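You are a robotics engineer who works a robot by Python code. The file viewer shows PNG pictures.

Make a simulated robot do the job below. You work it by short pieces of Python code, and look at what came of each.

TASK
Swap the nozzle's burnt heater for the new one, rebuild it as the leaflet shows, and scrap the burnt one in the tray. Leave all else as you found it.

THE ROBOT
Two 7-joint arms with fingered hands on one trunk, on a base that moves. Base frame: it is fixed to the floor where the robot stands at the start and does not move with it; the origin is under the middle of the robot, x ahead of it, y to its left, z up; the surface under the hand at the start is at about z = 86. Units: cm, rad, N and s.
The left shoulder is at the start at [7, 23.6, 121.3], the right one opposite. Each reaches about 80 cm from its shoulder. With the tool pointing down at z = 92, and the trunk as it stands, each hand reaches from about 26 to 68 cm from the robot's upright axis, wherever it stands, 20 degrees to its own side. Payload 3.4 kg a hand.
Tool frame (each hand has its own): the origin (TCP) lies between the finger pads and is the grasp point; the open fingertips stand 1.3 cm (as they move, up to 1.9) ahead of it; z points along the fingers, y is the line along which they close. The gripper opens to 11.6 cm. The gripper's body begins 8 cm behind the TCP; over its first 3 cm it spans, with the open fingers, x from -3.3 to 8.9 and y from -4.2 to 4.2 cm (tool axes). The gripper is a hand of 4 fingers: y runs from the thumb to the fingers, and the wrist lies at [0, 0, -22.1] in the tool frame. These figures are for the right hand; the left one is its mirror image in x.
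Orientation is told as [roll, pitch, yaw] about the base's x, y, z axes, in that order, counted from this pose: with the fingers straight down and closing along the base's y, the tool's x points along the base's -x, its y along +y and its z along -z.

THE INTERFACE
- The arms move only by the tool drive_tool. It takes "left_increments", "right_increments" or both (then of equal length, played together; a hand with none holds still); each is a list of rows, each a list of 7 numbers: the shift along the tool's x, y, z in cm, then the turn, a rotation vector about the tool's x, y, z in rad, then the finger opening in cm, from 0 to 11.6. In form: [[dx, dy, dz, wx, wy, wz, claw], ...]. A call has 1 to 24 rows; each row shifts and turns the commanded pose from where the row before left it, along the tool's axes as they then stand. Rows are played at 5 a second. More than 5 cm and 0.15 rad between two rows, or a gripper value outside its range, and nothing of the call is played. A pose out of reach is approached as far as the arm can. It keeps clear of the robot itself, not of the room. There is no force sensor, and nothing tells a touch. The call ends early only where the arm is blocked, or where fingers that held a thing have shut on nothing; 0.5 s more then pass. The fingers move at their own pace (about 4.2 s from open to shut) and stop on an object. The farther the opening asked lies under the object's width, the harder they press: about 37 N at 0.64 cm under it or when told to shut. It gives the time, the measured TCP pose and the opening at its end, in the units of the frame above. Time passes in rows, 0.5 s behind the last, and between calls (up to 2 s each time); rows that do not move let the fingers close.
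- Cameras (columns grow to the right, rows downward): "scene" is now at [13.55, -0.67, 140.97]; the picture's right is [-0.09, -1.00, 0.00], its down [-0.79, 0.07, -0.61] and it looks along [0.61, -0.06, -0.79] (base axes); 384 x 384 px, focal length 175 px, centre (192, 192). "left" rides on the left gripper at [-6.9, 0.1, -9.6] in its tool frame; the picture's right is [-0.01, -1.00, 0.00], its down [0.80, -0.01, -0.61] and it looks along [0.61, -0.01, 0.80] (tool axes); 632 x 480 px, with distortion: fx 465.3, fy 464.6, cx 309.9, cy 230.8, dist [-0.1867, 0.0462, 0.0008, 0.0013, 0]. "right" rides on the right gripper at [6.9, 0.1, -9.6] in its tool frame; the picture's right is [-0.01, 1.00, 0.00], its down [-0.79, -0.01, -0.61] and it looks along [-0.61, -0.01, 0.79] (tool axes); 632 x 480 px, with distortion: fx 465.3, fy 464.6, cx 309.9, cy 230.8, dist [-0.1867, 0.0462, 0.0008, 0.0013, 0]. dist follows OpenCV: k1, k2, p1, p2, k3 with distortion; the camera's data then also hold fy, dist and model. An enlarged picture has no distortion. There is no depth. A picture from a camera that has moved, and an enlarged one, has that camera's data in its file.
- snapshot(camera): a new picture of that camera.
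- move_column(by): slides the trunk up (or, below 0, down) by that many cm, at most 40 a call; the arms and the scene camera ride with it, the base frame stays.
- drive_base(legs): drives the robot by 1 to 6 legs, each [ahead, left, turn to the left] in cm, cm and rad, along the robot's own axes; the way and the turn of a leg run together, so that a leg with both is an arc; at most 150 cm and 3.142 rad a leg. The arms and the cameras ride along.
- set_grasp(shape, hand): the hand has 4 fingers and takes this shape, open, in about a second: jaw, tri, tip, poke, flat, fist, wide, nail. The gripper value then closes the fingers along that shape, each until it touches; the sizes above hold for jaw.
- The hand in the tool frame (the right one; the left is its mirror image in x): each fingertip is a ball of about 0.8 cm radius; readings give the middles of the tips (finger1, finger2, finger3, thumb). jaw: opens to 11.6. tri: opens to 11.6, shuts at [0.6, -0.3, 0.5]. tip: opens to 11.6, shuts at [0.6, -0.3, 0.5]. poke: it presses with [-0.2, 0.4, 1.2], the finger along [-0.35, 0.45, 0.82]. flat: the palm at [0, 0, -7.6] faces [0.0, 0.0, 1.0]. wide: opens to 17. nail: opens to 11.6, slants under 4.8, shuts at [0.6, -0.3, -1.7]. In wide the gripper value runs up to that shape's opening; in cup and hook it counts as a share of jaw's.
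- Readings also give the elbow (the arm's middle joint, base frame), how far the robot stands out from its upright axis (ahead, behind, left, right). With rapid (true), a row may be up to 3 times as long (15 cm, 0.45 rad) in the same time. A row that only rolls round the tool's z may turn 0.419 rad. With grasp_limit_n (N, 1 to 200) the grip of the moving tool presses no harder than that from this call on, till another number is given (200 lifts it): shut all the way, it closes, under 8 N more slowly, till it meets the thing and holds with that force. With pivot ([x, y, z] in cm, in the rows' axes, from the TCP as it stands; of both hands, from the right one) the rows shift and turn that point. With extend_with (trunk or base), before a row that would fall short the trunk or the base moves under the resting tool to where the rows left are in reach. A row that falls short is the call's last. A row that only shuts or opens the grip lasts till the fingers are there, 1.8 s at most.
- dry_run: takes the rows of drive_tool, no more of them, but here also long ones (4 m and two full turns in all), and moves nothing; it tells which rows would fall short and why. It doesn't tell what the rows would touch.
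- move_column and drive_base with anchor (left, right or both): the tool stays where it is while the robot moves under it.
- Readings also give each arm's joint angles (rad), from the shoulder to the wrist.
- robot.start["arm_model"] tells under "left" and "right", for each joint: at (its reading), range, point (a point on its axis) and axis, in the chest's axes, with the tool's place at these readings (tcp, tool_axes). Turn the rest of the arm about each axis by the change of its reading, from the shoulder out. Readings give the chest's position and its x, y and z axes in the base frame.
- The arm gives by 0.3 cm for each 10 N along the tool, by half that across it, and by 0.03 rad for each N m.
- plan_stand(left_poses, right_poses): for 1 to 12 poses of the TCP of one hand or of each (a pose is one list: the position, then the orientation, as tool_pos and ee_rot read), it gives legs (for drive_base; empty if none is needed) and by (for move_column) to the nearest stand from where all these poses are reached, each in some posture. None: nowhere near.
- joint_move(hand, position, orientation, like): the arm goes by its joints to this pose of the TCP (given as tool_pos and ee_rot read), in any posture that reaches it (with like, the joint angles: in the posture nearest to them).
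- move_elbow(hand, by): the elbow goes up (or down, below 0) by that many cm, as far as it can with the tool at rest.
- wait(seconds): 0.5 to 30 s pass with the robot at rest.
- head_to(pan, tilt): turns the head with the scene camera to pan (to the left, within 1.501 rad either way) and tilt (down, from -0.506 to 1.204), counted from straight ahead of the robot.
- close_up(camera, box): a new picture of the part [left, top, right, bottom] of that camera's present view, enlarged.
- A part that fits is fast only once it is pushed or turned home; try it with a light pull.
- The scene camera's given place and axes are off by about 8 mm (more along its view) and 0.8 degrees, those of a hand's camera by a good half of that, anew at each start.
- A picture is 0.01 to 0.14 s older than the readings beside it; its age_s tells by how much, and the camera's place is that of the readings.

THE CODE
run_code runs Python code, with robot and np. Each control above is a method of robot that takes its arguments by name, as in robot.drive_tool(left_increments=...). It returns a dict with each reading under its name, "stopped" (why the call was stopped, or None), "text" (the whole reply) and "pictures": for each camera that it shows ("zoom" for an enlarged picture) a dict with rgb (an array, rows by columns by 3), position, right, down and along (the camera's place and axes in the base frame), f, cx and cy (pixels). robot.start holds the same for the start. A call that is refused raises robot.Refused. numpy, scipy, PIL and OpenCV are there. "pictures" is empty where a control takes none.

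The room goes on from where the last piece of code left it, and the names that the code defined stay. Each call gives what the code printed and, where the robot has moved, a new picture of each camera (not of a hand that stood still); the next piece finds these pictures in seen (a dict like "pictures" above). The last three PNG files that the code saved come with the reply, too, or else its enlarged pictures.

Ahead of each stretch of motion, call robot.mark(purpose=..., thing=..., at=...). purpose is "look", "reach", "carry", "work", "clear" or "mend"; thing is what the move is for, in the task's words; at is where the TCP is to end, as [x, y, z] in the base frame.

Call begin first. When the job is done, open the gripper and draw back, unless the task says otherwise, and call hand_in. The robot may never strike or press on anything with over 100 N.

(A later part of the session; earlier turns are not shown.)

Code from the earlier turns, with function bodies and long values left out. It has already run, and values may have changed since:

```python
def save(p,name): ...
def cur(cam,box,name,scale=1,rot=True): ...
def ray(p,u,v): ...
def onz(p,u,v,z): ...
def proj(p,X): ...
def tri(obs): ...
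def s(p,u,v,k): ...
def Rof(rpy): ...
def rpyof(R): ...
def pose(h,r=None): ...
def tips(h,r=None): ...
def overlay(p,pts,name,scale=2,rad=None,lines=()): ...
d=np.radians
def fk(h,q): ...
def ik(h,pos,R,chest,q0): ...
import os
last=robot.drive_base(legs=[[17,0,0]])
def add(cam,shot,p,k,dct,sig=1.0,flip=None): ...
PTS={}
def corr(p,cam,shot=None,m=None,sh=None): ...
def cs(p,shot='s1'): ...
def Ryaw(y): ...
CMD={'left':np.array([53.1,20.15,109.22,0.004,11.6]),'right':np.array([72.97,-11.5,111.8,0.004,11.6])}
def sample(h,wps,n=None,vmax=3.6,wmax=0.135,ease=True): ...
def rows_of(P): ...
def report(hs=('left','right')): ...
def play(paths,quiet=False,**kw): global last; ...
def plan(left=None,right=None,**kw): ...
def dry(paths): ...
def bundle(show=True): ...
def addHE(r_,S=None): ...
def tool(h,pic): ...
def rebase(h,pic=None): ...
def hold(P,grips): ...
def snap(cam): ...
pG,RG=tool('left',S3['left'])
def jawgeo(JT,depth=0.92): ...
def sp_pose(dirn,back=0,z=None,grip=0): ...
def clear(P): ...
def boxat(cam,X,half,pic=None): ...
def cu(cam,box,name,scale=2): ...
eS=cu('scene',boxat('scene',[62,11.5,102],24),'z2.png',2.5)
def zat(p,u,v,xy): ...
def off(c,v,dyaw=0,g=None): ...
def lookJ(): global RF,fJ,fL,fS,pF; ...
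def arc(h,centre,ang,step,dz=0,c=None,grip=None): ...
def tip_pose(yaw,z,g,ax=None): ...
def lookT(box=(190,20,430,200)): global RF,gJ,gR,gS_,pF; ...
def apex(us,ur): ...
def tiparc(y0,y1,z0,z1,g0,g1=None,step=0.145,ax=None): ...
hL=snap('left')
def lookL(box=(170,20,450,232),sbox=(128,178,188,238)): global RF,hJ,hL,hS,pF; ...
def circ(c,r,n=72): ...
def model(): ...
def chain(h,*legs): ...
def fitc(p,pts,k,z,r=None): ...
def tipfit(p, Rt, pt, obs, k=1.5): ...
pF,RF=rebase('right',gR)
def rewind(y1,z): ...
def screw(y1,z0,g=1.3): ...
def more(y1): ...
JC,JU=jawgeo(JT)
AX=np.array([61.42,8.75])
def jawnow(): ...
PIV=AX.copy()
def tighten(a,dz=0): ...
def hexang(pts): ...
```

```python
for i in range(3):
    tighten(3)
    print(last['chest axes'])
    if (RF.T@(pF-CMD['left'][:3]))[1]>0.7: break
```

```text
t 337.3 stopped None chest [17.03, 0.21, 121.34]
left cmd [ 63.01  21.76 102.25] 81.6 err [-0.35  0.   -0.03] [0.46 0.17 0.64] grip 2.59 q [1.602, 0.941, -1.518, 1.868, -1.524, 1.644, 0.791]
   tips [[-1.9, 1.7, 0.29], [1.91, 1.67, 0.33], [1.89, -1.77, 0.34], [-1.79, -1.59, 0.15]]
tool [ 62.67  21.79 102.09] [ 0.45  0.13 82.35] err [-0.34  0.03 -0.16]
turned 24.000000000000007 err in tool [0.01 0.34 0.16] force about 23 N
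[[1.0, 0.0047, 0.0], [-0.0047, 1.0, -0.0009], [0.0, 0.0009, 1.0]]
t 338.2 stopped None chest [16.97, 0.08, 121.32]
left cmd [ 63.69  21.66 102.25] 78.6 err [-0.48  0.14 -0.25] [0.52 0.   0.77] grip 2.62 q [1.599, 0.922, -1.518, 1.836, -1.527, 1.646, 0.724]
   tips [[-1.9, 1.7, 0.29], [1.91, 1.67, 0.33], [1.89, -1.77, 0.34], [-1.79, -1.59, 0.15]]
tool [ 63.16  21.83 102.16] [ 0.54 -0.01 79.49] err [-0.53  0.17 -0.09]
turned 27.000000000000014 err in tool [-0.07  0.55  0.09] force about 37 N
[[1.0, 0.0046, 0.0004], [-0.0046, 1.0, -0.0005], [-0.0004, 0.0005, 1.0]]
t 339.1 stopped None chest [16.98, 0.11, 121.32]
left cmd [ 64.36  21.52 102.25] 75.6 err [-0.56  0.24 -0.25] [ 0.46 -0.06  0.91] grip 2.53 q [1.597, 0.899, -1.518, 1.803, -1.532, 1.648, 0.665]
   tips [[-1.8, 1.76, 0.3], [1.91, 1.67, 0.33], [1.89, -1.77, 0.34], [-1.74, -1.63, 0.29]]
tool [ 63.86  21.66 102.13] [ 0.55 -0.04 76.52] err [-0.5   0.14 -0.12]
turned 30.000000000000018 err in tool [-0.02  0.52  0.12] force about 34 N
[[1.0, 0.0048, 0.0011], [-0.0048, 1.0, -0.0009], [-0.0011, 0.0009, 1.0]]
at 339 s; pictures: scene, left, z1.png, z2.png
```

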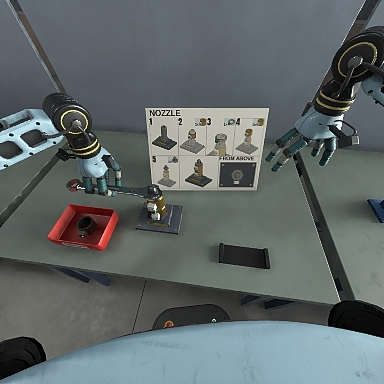

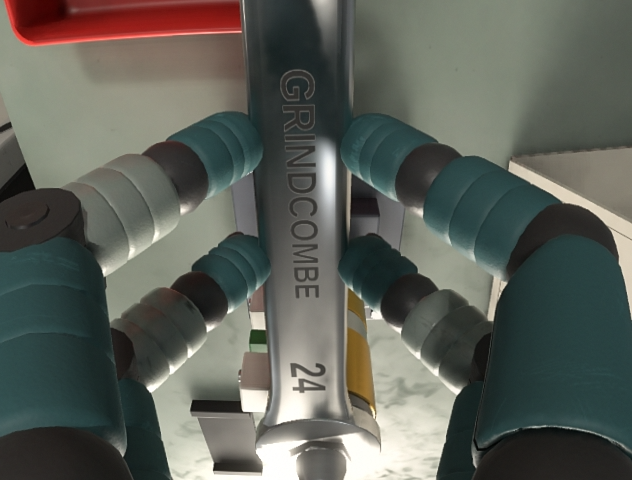

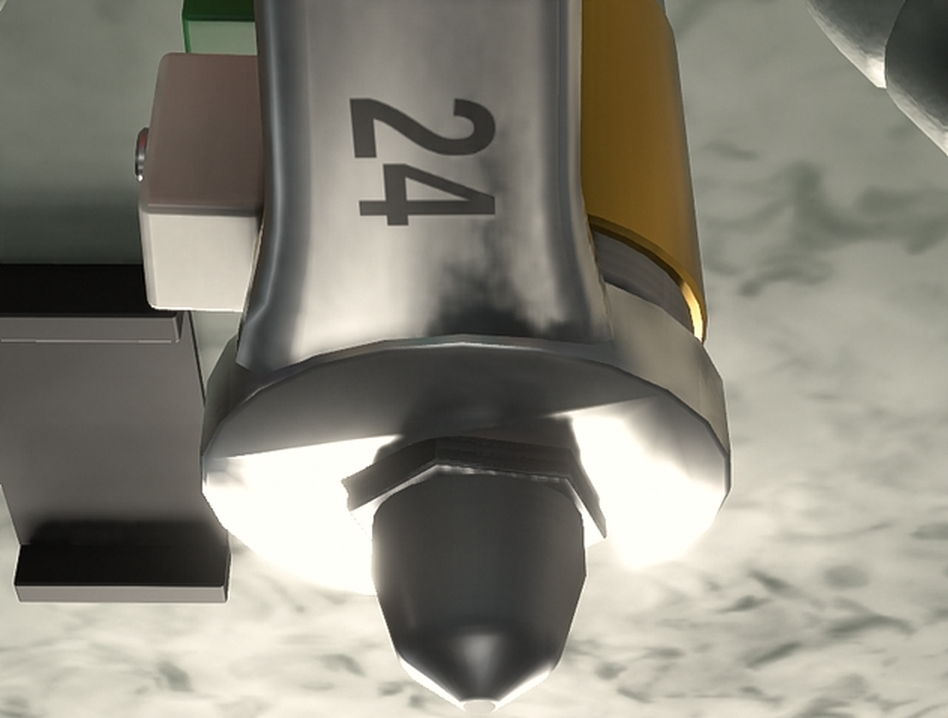

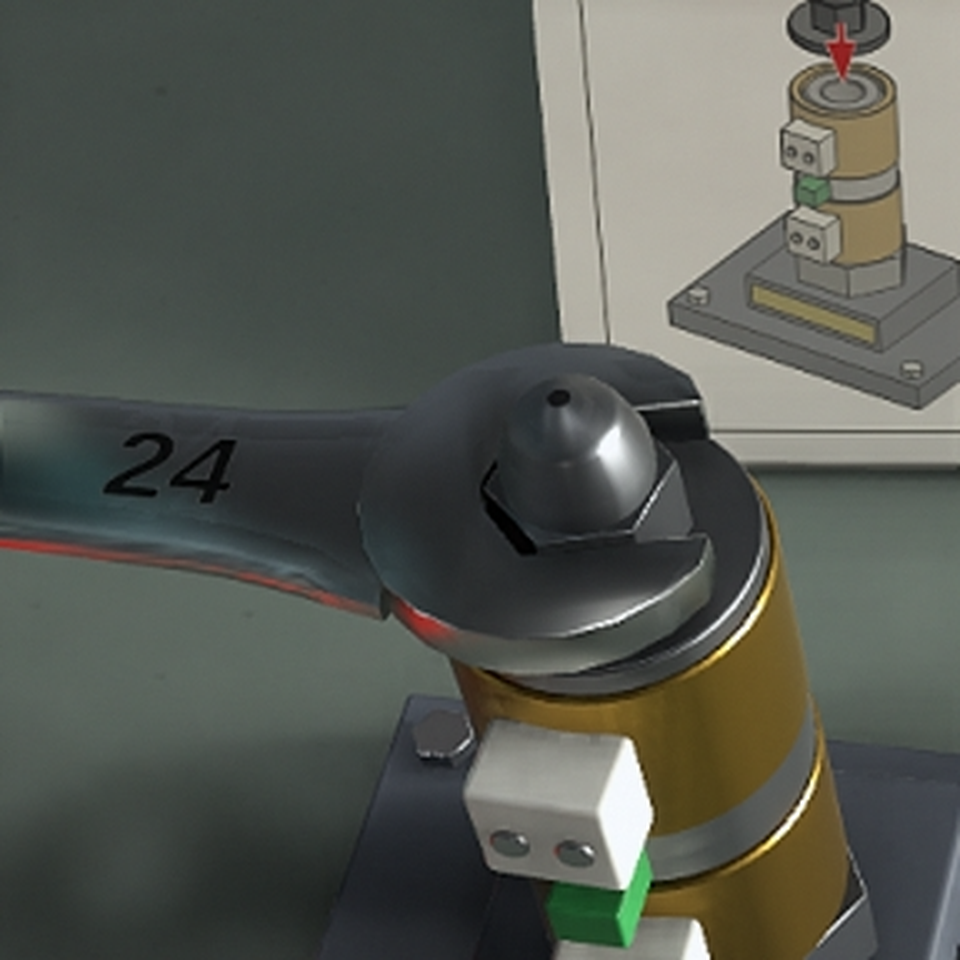

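```python
hd=hexang([(493,497),(634,534)])+30;print('hex direction',hd)
want=d(hd)+np.pi+np.arctan2(JU[1],JU[0])+d(0.0);back=want-CMD['left'][3];print(np.degrees(back))
back=np.clip(back,d(2.5),d(5))
robot.mark(purpose='clear',thing='spanner',at=[63,26,102.3])
play({'left':arc('left',PIV,back,d(1.6))});lookJ()
print(RF.T@(pF-CMD['left'][:3]),last['chest axes'])
```

```text
hex direction -82.41594854852043
7.284051451479577
t 340.4 stopped None chest [17.39, 0.08, 121.49]
left cmd [ 63.23  21.73 102.25] 80.6 err [ 0.02  0.05 -0.15] [ 0.23 -0.06 -0.08] grip 2.5 q [1.599, 0.932, -1.511, 1.861, -1.534, 1.644, 0.759]
   tips [[-1.83, 1.59, 0.18], [1.91, 1.67, 0.33], [1.89, -1.77, 0.34], [-1.81, -1.71, 0.23]]
tool [ 63.25  21.67 102.2 ] [ 0.1  -0.15 80.55] err [ 0.02 -0.06 -0.05]
[ 0.05 -0.03  0.05] [[1.0, 0.0043, -0.0031], [-0.0044, 1.0, -0.0009], [0.0031, 0.0009, 1.0]]
at 340 s; pictures: scene, left, z1.png, z2.png
```

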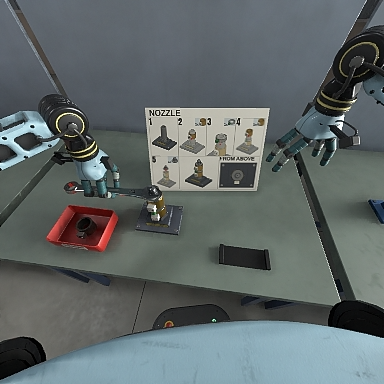

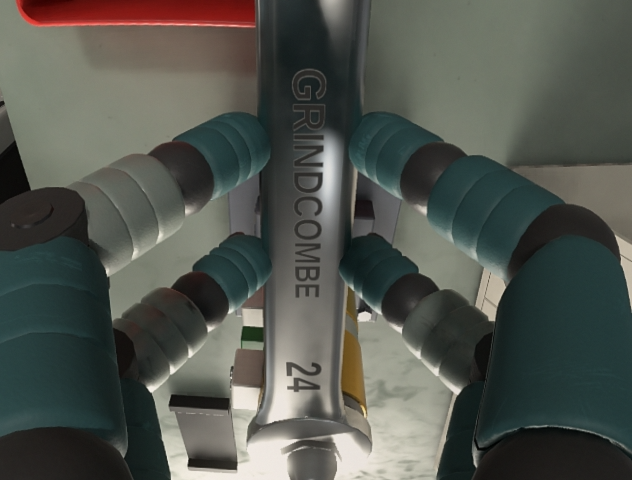

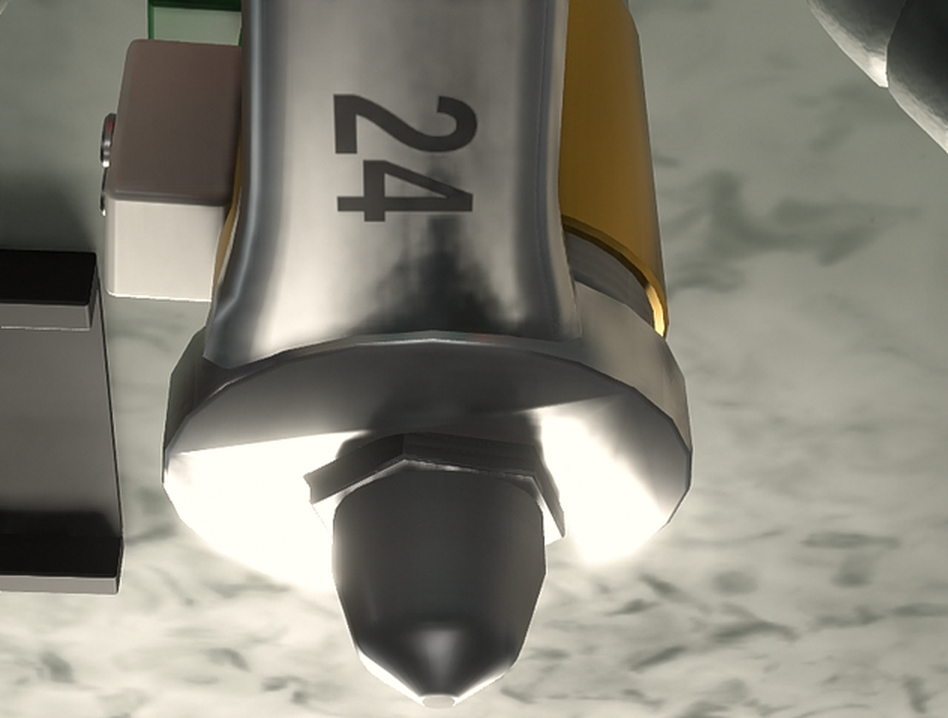

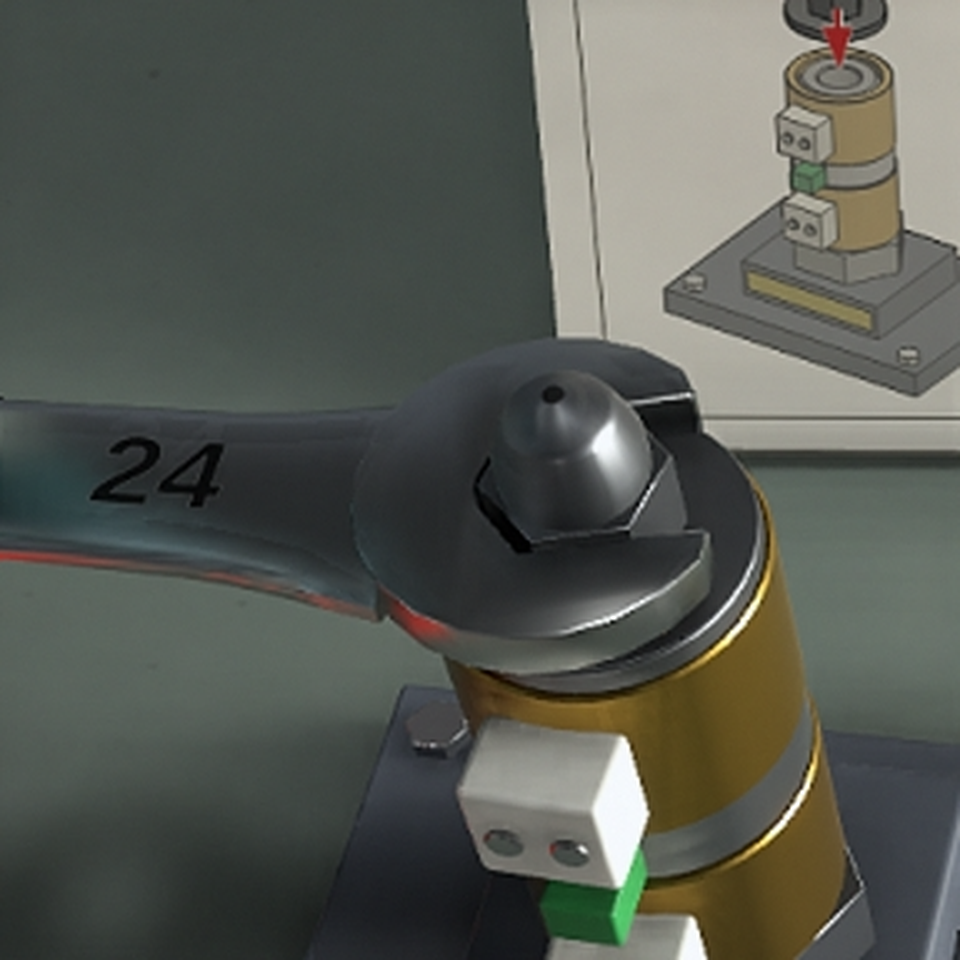

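```python
c=CMD['left'].copy();g=1.3
u3=np.array([np.cos(d(-84.3)),np.sin(d(-84.3)),0])
play(chain('left',([off(c,-3.6*u3)],0.7)));lookJ();os.replace('z2.png','z3.png')
assert np.linalg.norm(pF-CMD['left'][:3])<0.4
rebase('left',fL);c=CMD['left'].copy()
home=np.r_[pG[0]-0.05,pG[1]+0.05,88.15,d(77.4),g]
robot.mark(purpose='carry',thing='spanner',at=home[:3].tolist())
P=plan(left=[[61.5,27.5,104.5,d(80),g],[53,24,105,d(79),g],[47.3,8,102,d(78),g],[45.8,-15,94,d(77.4),g],off(home,[0,0,1.2])],vmax=3.3)
cl=clear(P['left']);print(cl)
assert cl[3:].min()>1.5
play(P)
lookL((190,200,430,480),(190,215,305,300))
```

```text
t 342.1 stopped None chest [17.47, 0.06, 121.24]
left cmd [ 62.88  25.31 102.25] 80.6 err [-0.02 -0.21 -0.18] [ 0.29  0.06 -0.08] grip 2.49 q [1.635, 1.033, -1.553, 1.88, -1.517, 1.63, 0.677]
   tips [[-1.83, 1.59, 0.18], [1.91, 1.67, 0.33], [1.89, -1.77, 0.34], [-1.81, -1.71, 0.23]]
tool [ 62.7   25.17 102.12] [ 0.25  0.07 80.46] err [-0.17 -0.14 -0.13]
[0.12 0.64 2.05 2.69 4.63 6.14 6.9  7.48 6.88 7.07 6.39 6.51 6.62 6.06 6.32 7.33 6.71 6.49 6.33 6.55 6.68]
t 347.1 stopped None chest [17.32, -0.18, 121.31]
left cmd [ 45.71 -16.69  89.35] 77.4 err [ 0.13 -0.23  0.1 ] [ 0.17 -0.11  0.01] grip 2.57 q [1.447, -0.298, -1.78, 1.464, -1.672, 1.386, 1.562]
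   tips [[-1.83, 1.59, 0.18], [1.91, 1.67, 0.33], [1.89, -1.77, 0.34], [-1.81, -1.71, 0.23]]
tool [ 45.86 -16.92  89.52] [ 0.2  -0.01 77.48] err [ 0.15 -0.23  0.17]
at 347 s; pictures: scene, left, z3.png, z1.png, z2.png
```

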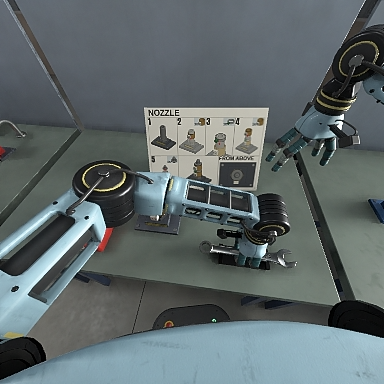

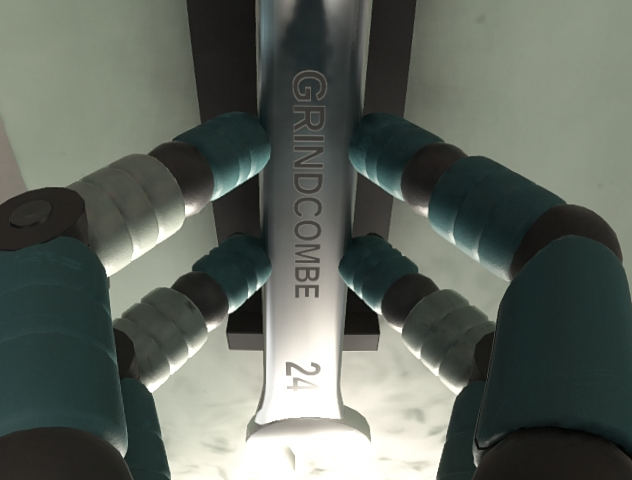

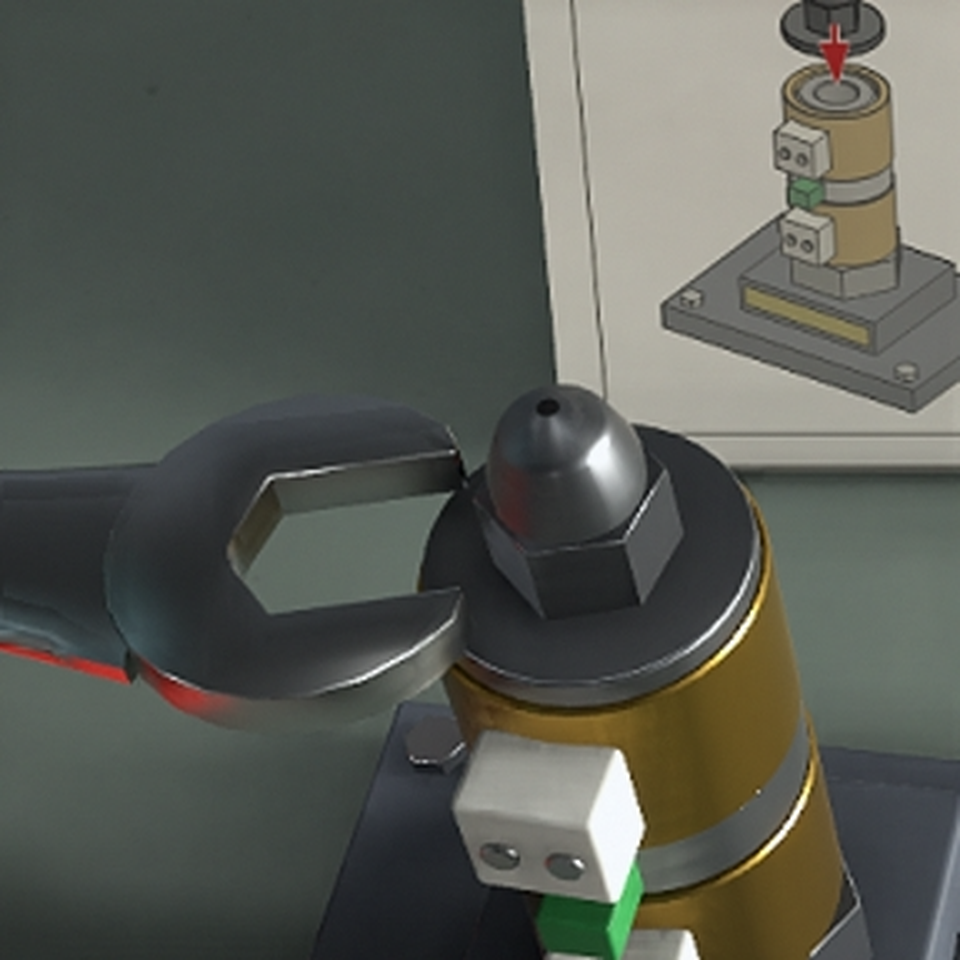

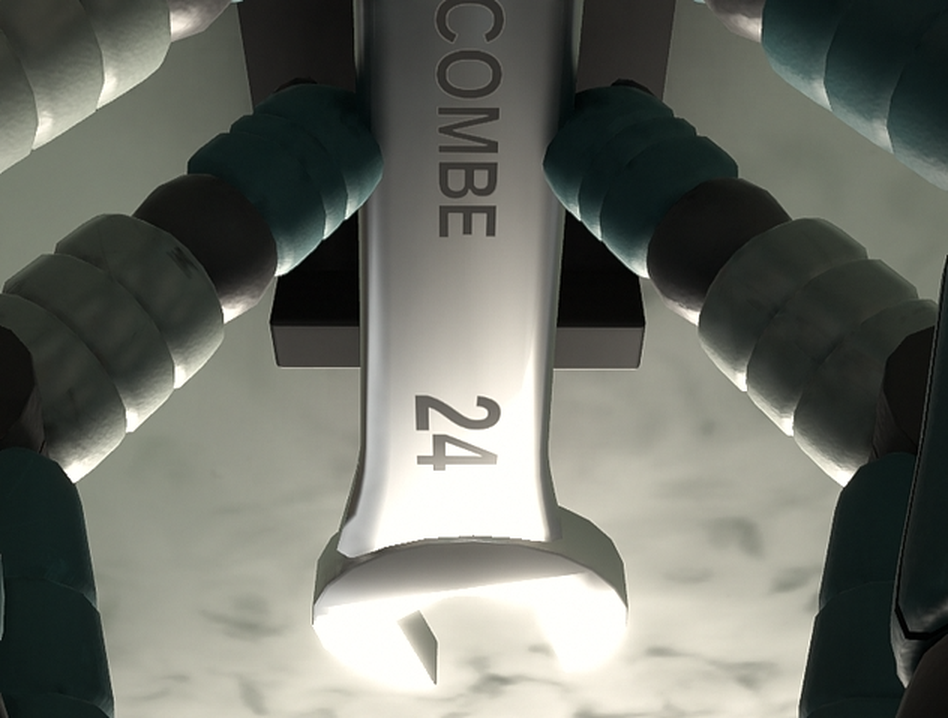

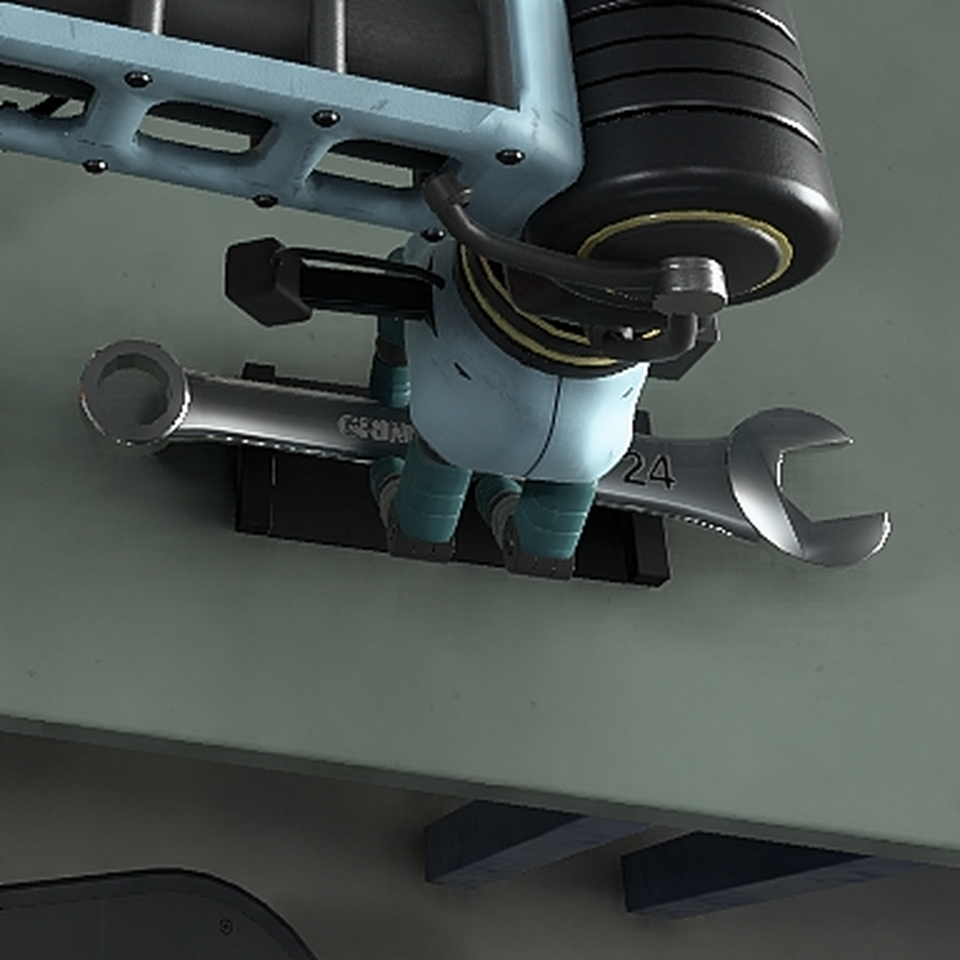

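```python
rebase('left',hL);c=CMD['left'].copy()
w=home.copy();w[2]=88.12
play(plan(left=[w],vmax=0.45))
pF,RF=tool('left',snap('left'));print(pF)
assert pF[2]<88.4
c=CMD['left'].copy()
endL=np.array([47,24,110,d(60),11.6])
robot.mark(purpose='clear',thing='spanner',at=endL[:3].tolist())
play({'left':np.vstack([c,off(c,0,g=4.3)])},quiet=True)
play(chain('left',([[45.8,-15.8,95,c[3],5],[46,2,106,d(72),8],endL],3.5)))
t3=cu('scene',(128,178,188,238),'z1.png',2.5)
t4=cu('scene',(190,215,300,300),'z2.png',2)
t5=cu('scene',(40,180,130,270),'z3.png',2)
```

```text
t 348.3 stopped None chest [17.3, -0.18, 121.32]
left cmd [ 45.71 -16.69  88.12] 77.4 err [ 0.1   0.06 -0.08] [0.06 0.   0.12] grip 2.59 q [1.428, -0.291, -1.808, 1.468, -1.691, 1.361, 1.566]
   tips [[-1.83, 1.59, 0.18], [1.91, 1.67, 0.33], [1.89, -1.77, 0.34], [-1.81, -1.71, 0.23]]
[ 45.71 -16.51  88.24]
t 353.5 stopped None chest [17.38, 0.01, 121.27]
left cmd [ 47.  24. 110.] 60.0 err [ 0.28  0.21 -0.05] [ 0.23  0.17 -0.01] grip 11.48 q [1.609, 1.325, -1.159, 2.431, -1.211, 1.85, 0.632]
   tips [[-1.9, 6.55, 0.47], [1.9, 6.6, 0.39], [1.85, -6.56, 0.4], [-1.84, -6.5, 0.53]]
at 354 s; pictures: scene, left, z1.png, z2.png, z3.png
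```

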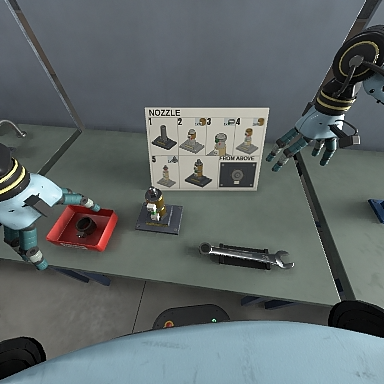

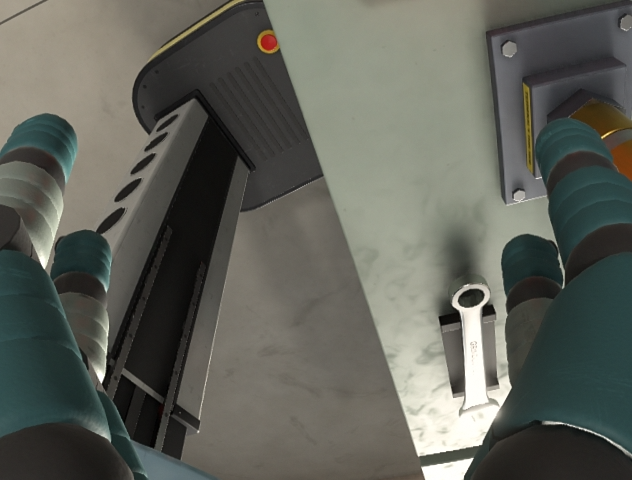

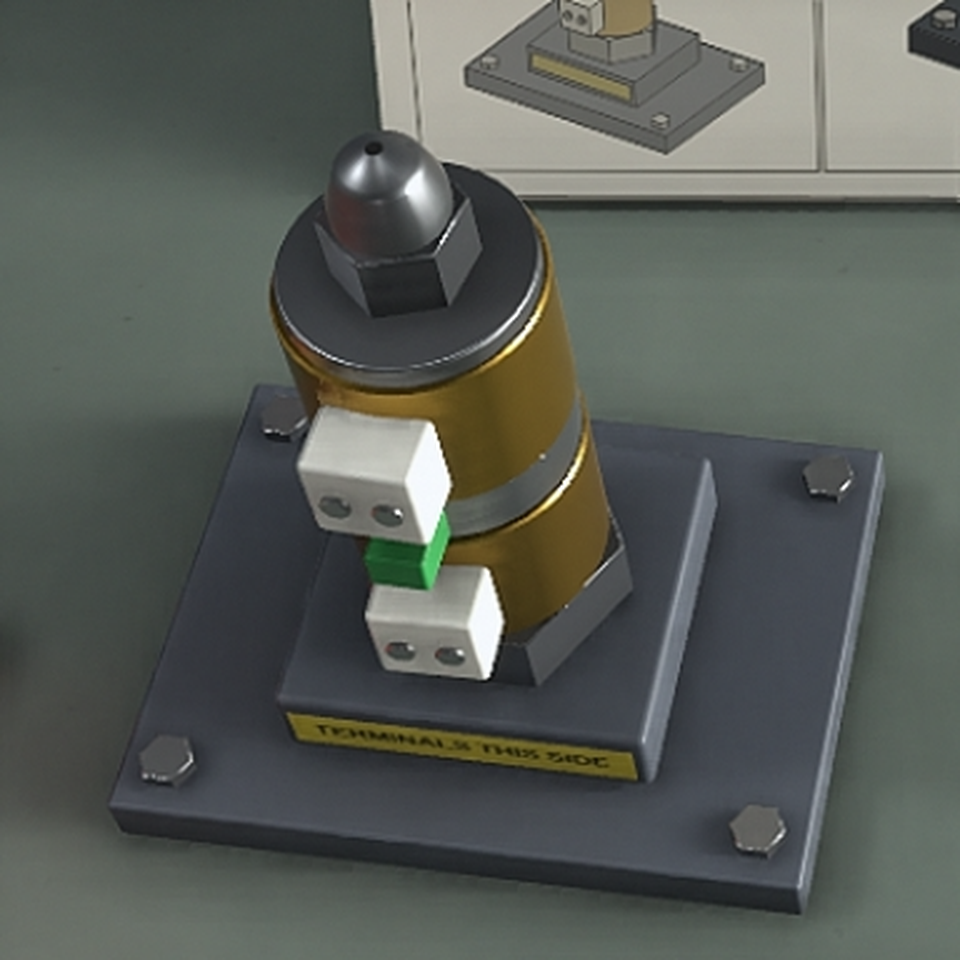

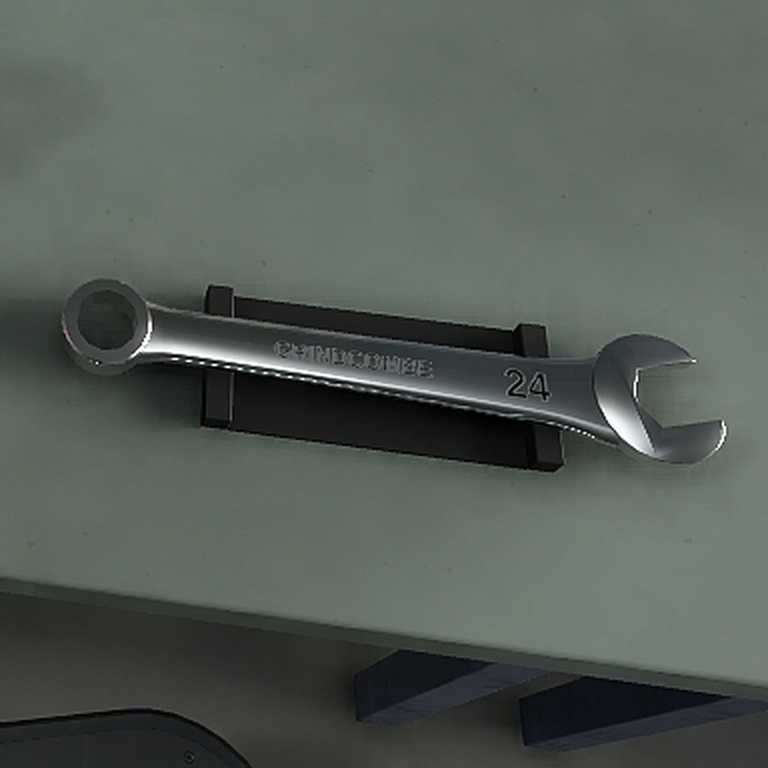

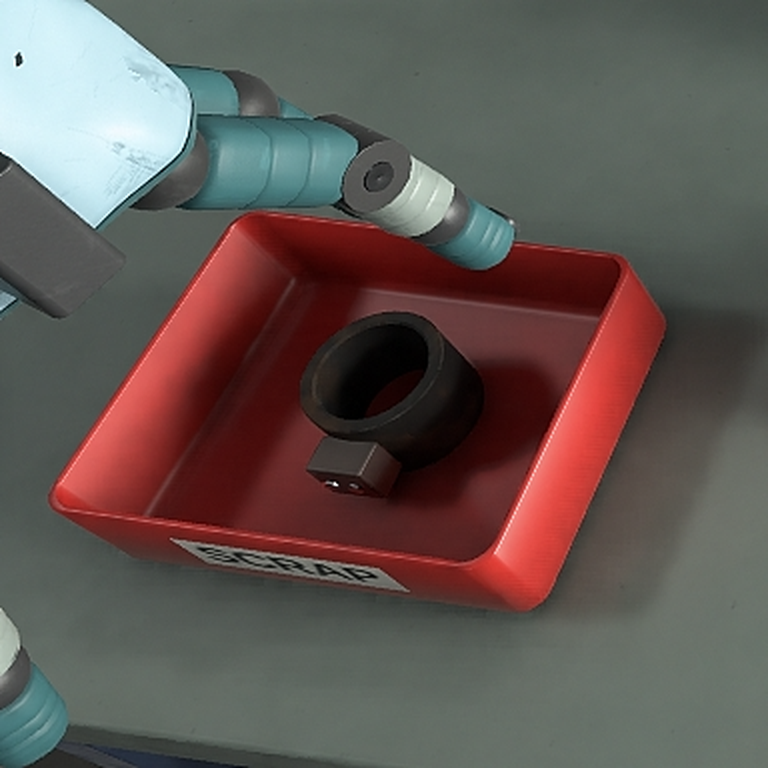

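```python
p=corr(t3,'scene')
for n,z,uv,ref_ in (('upper',98.22,[(335,506),(388,513)],('usL','usR')),('lower',93.0,[(401,650),(452,654)],('lsL','lsR'))):
    m=np.mean([onz(p,u/2.5,v/2.5,z) for u,v in uv],0)[:2]-AX;m0=(PTS[ref_[0]]+PTS[ref_[1]])[:2]/2-AX
    print(n,round(np.degrees(np.arctan2(m[1],m[0])),1),'at the start',round(np.degrees(np.arctan2(m0[1],m0[0])),1))
print('apex z now/start',zat(p,373/2.5,149/2.5,PTS['gapex']),zat(cs(eS,'s4'),646/2.5,431/2.5,PTS['gapex']))
p4=corr(t4,'scene');print([onz(p4,u/2,v/2,PTS[n][2])-PTS[n] for n,(u,v) in dict(ring=(107,320),j4=(723,420)).items()])
```

```text
upper 164.2 at the start 168.1
lower 169.1 at the start 167.4
apex z now/start 104.08360854608219 104.13152122253669
[array([ 0.28, -0.1 ,  0.  ]), array([ 0.04, -0.05,  0.  ])]
at 354 s; pictures: none, as the robot has not moved
```

Request:
hand_in()

```text
Handed in.
```

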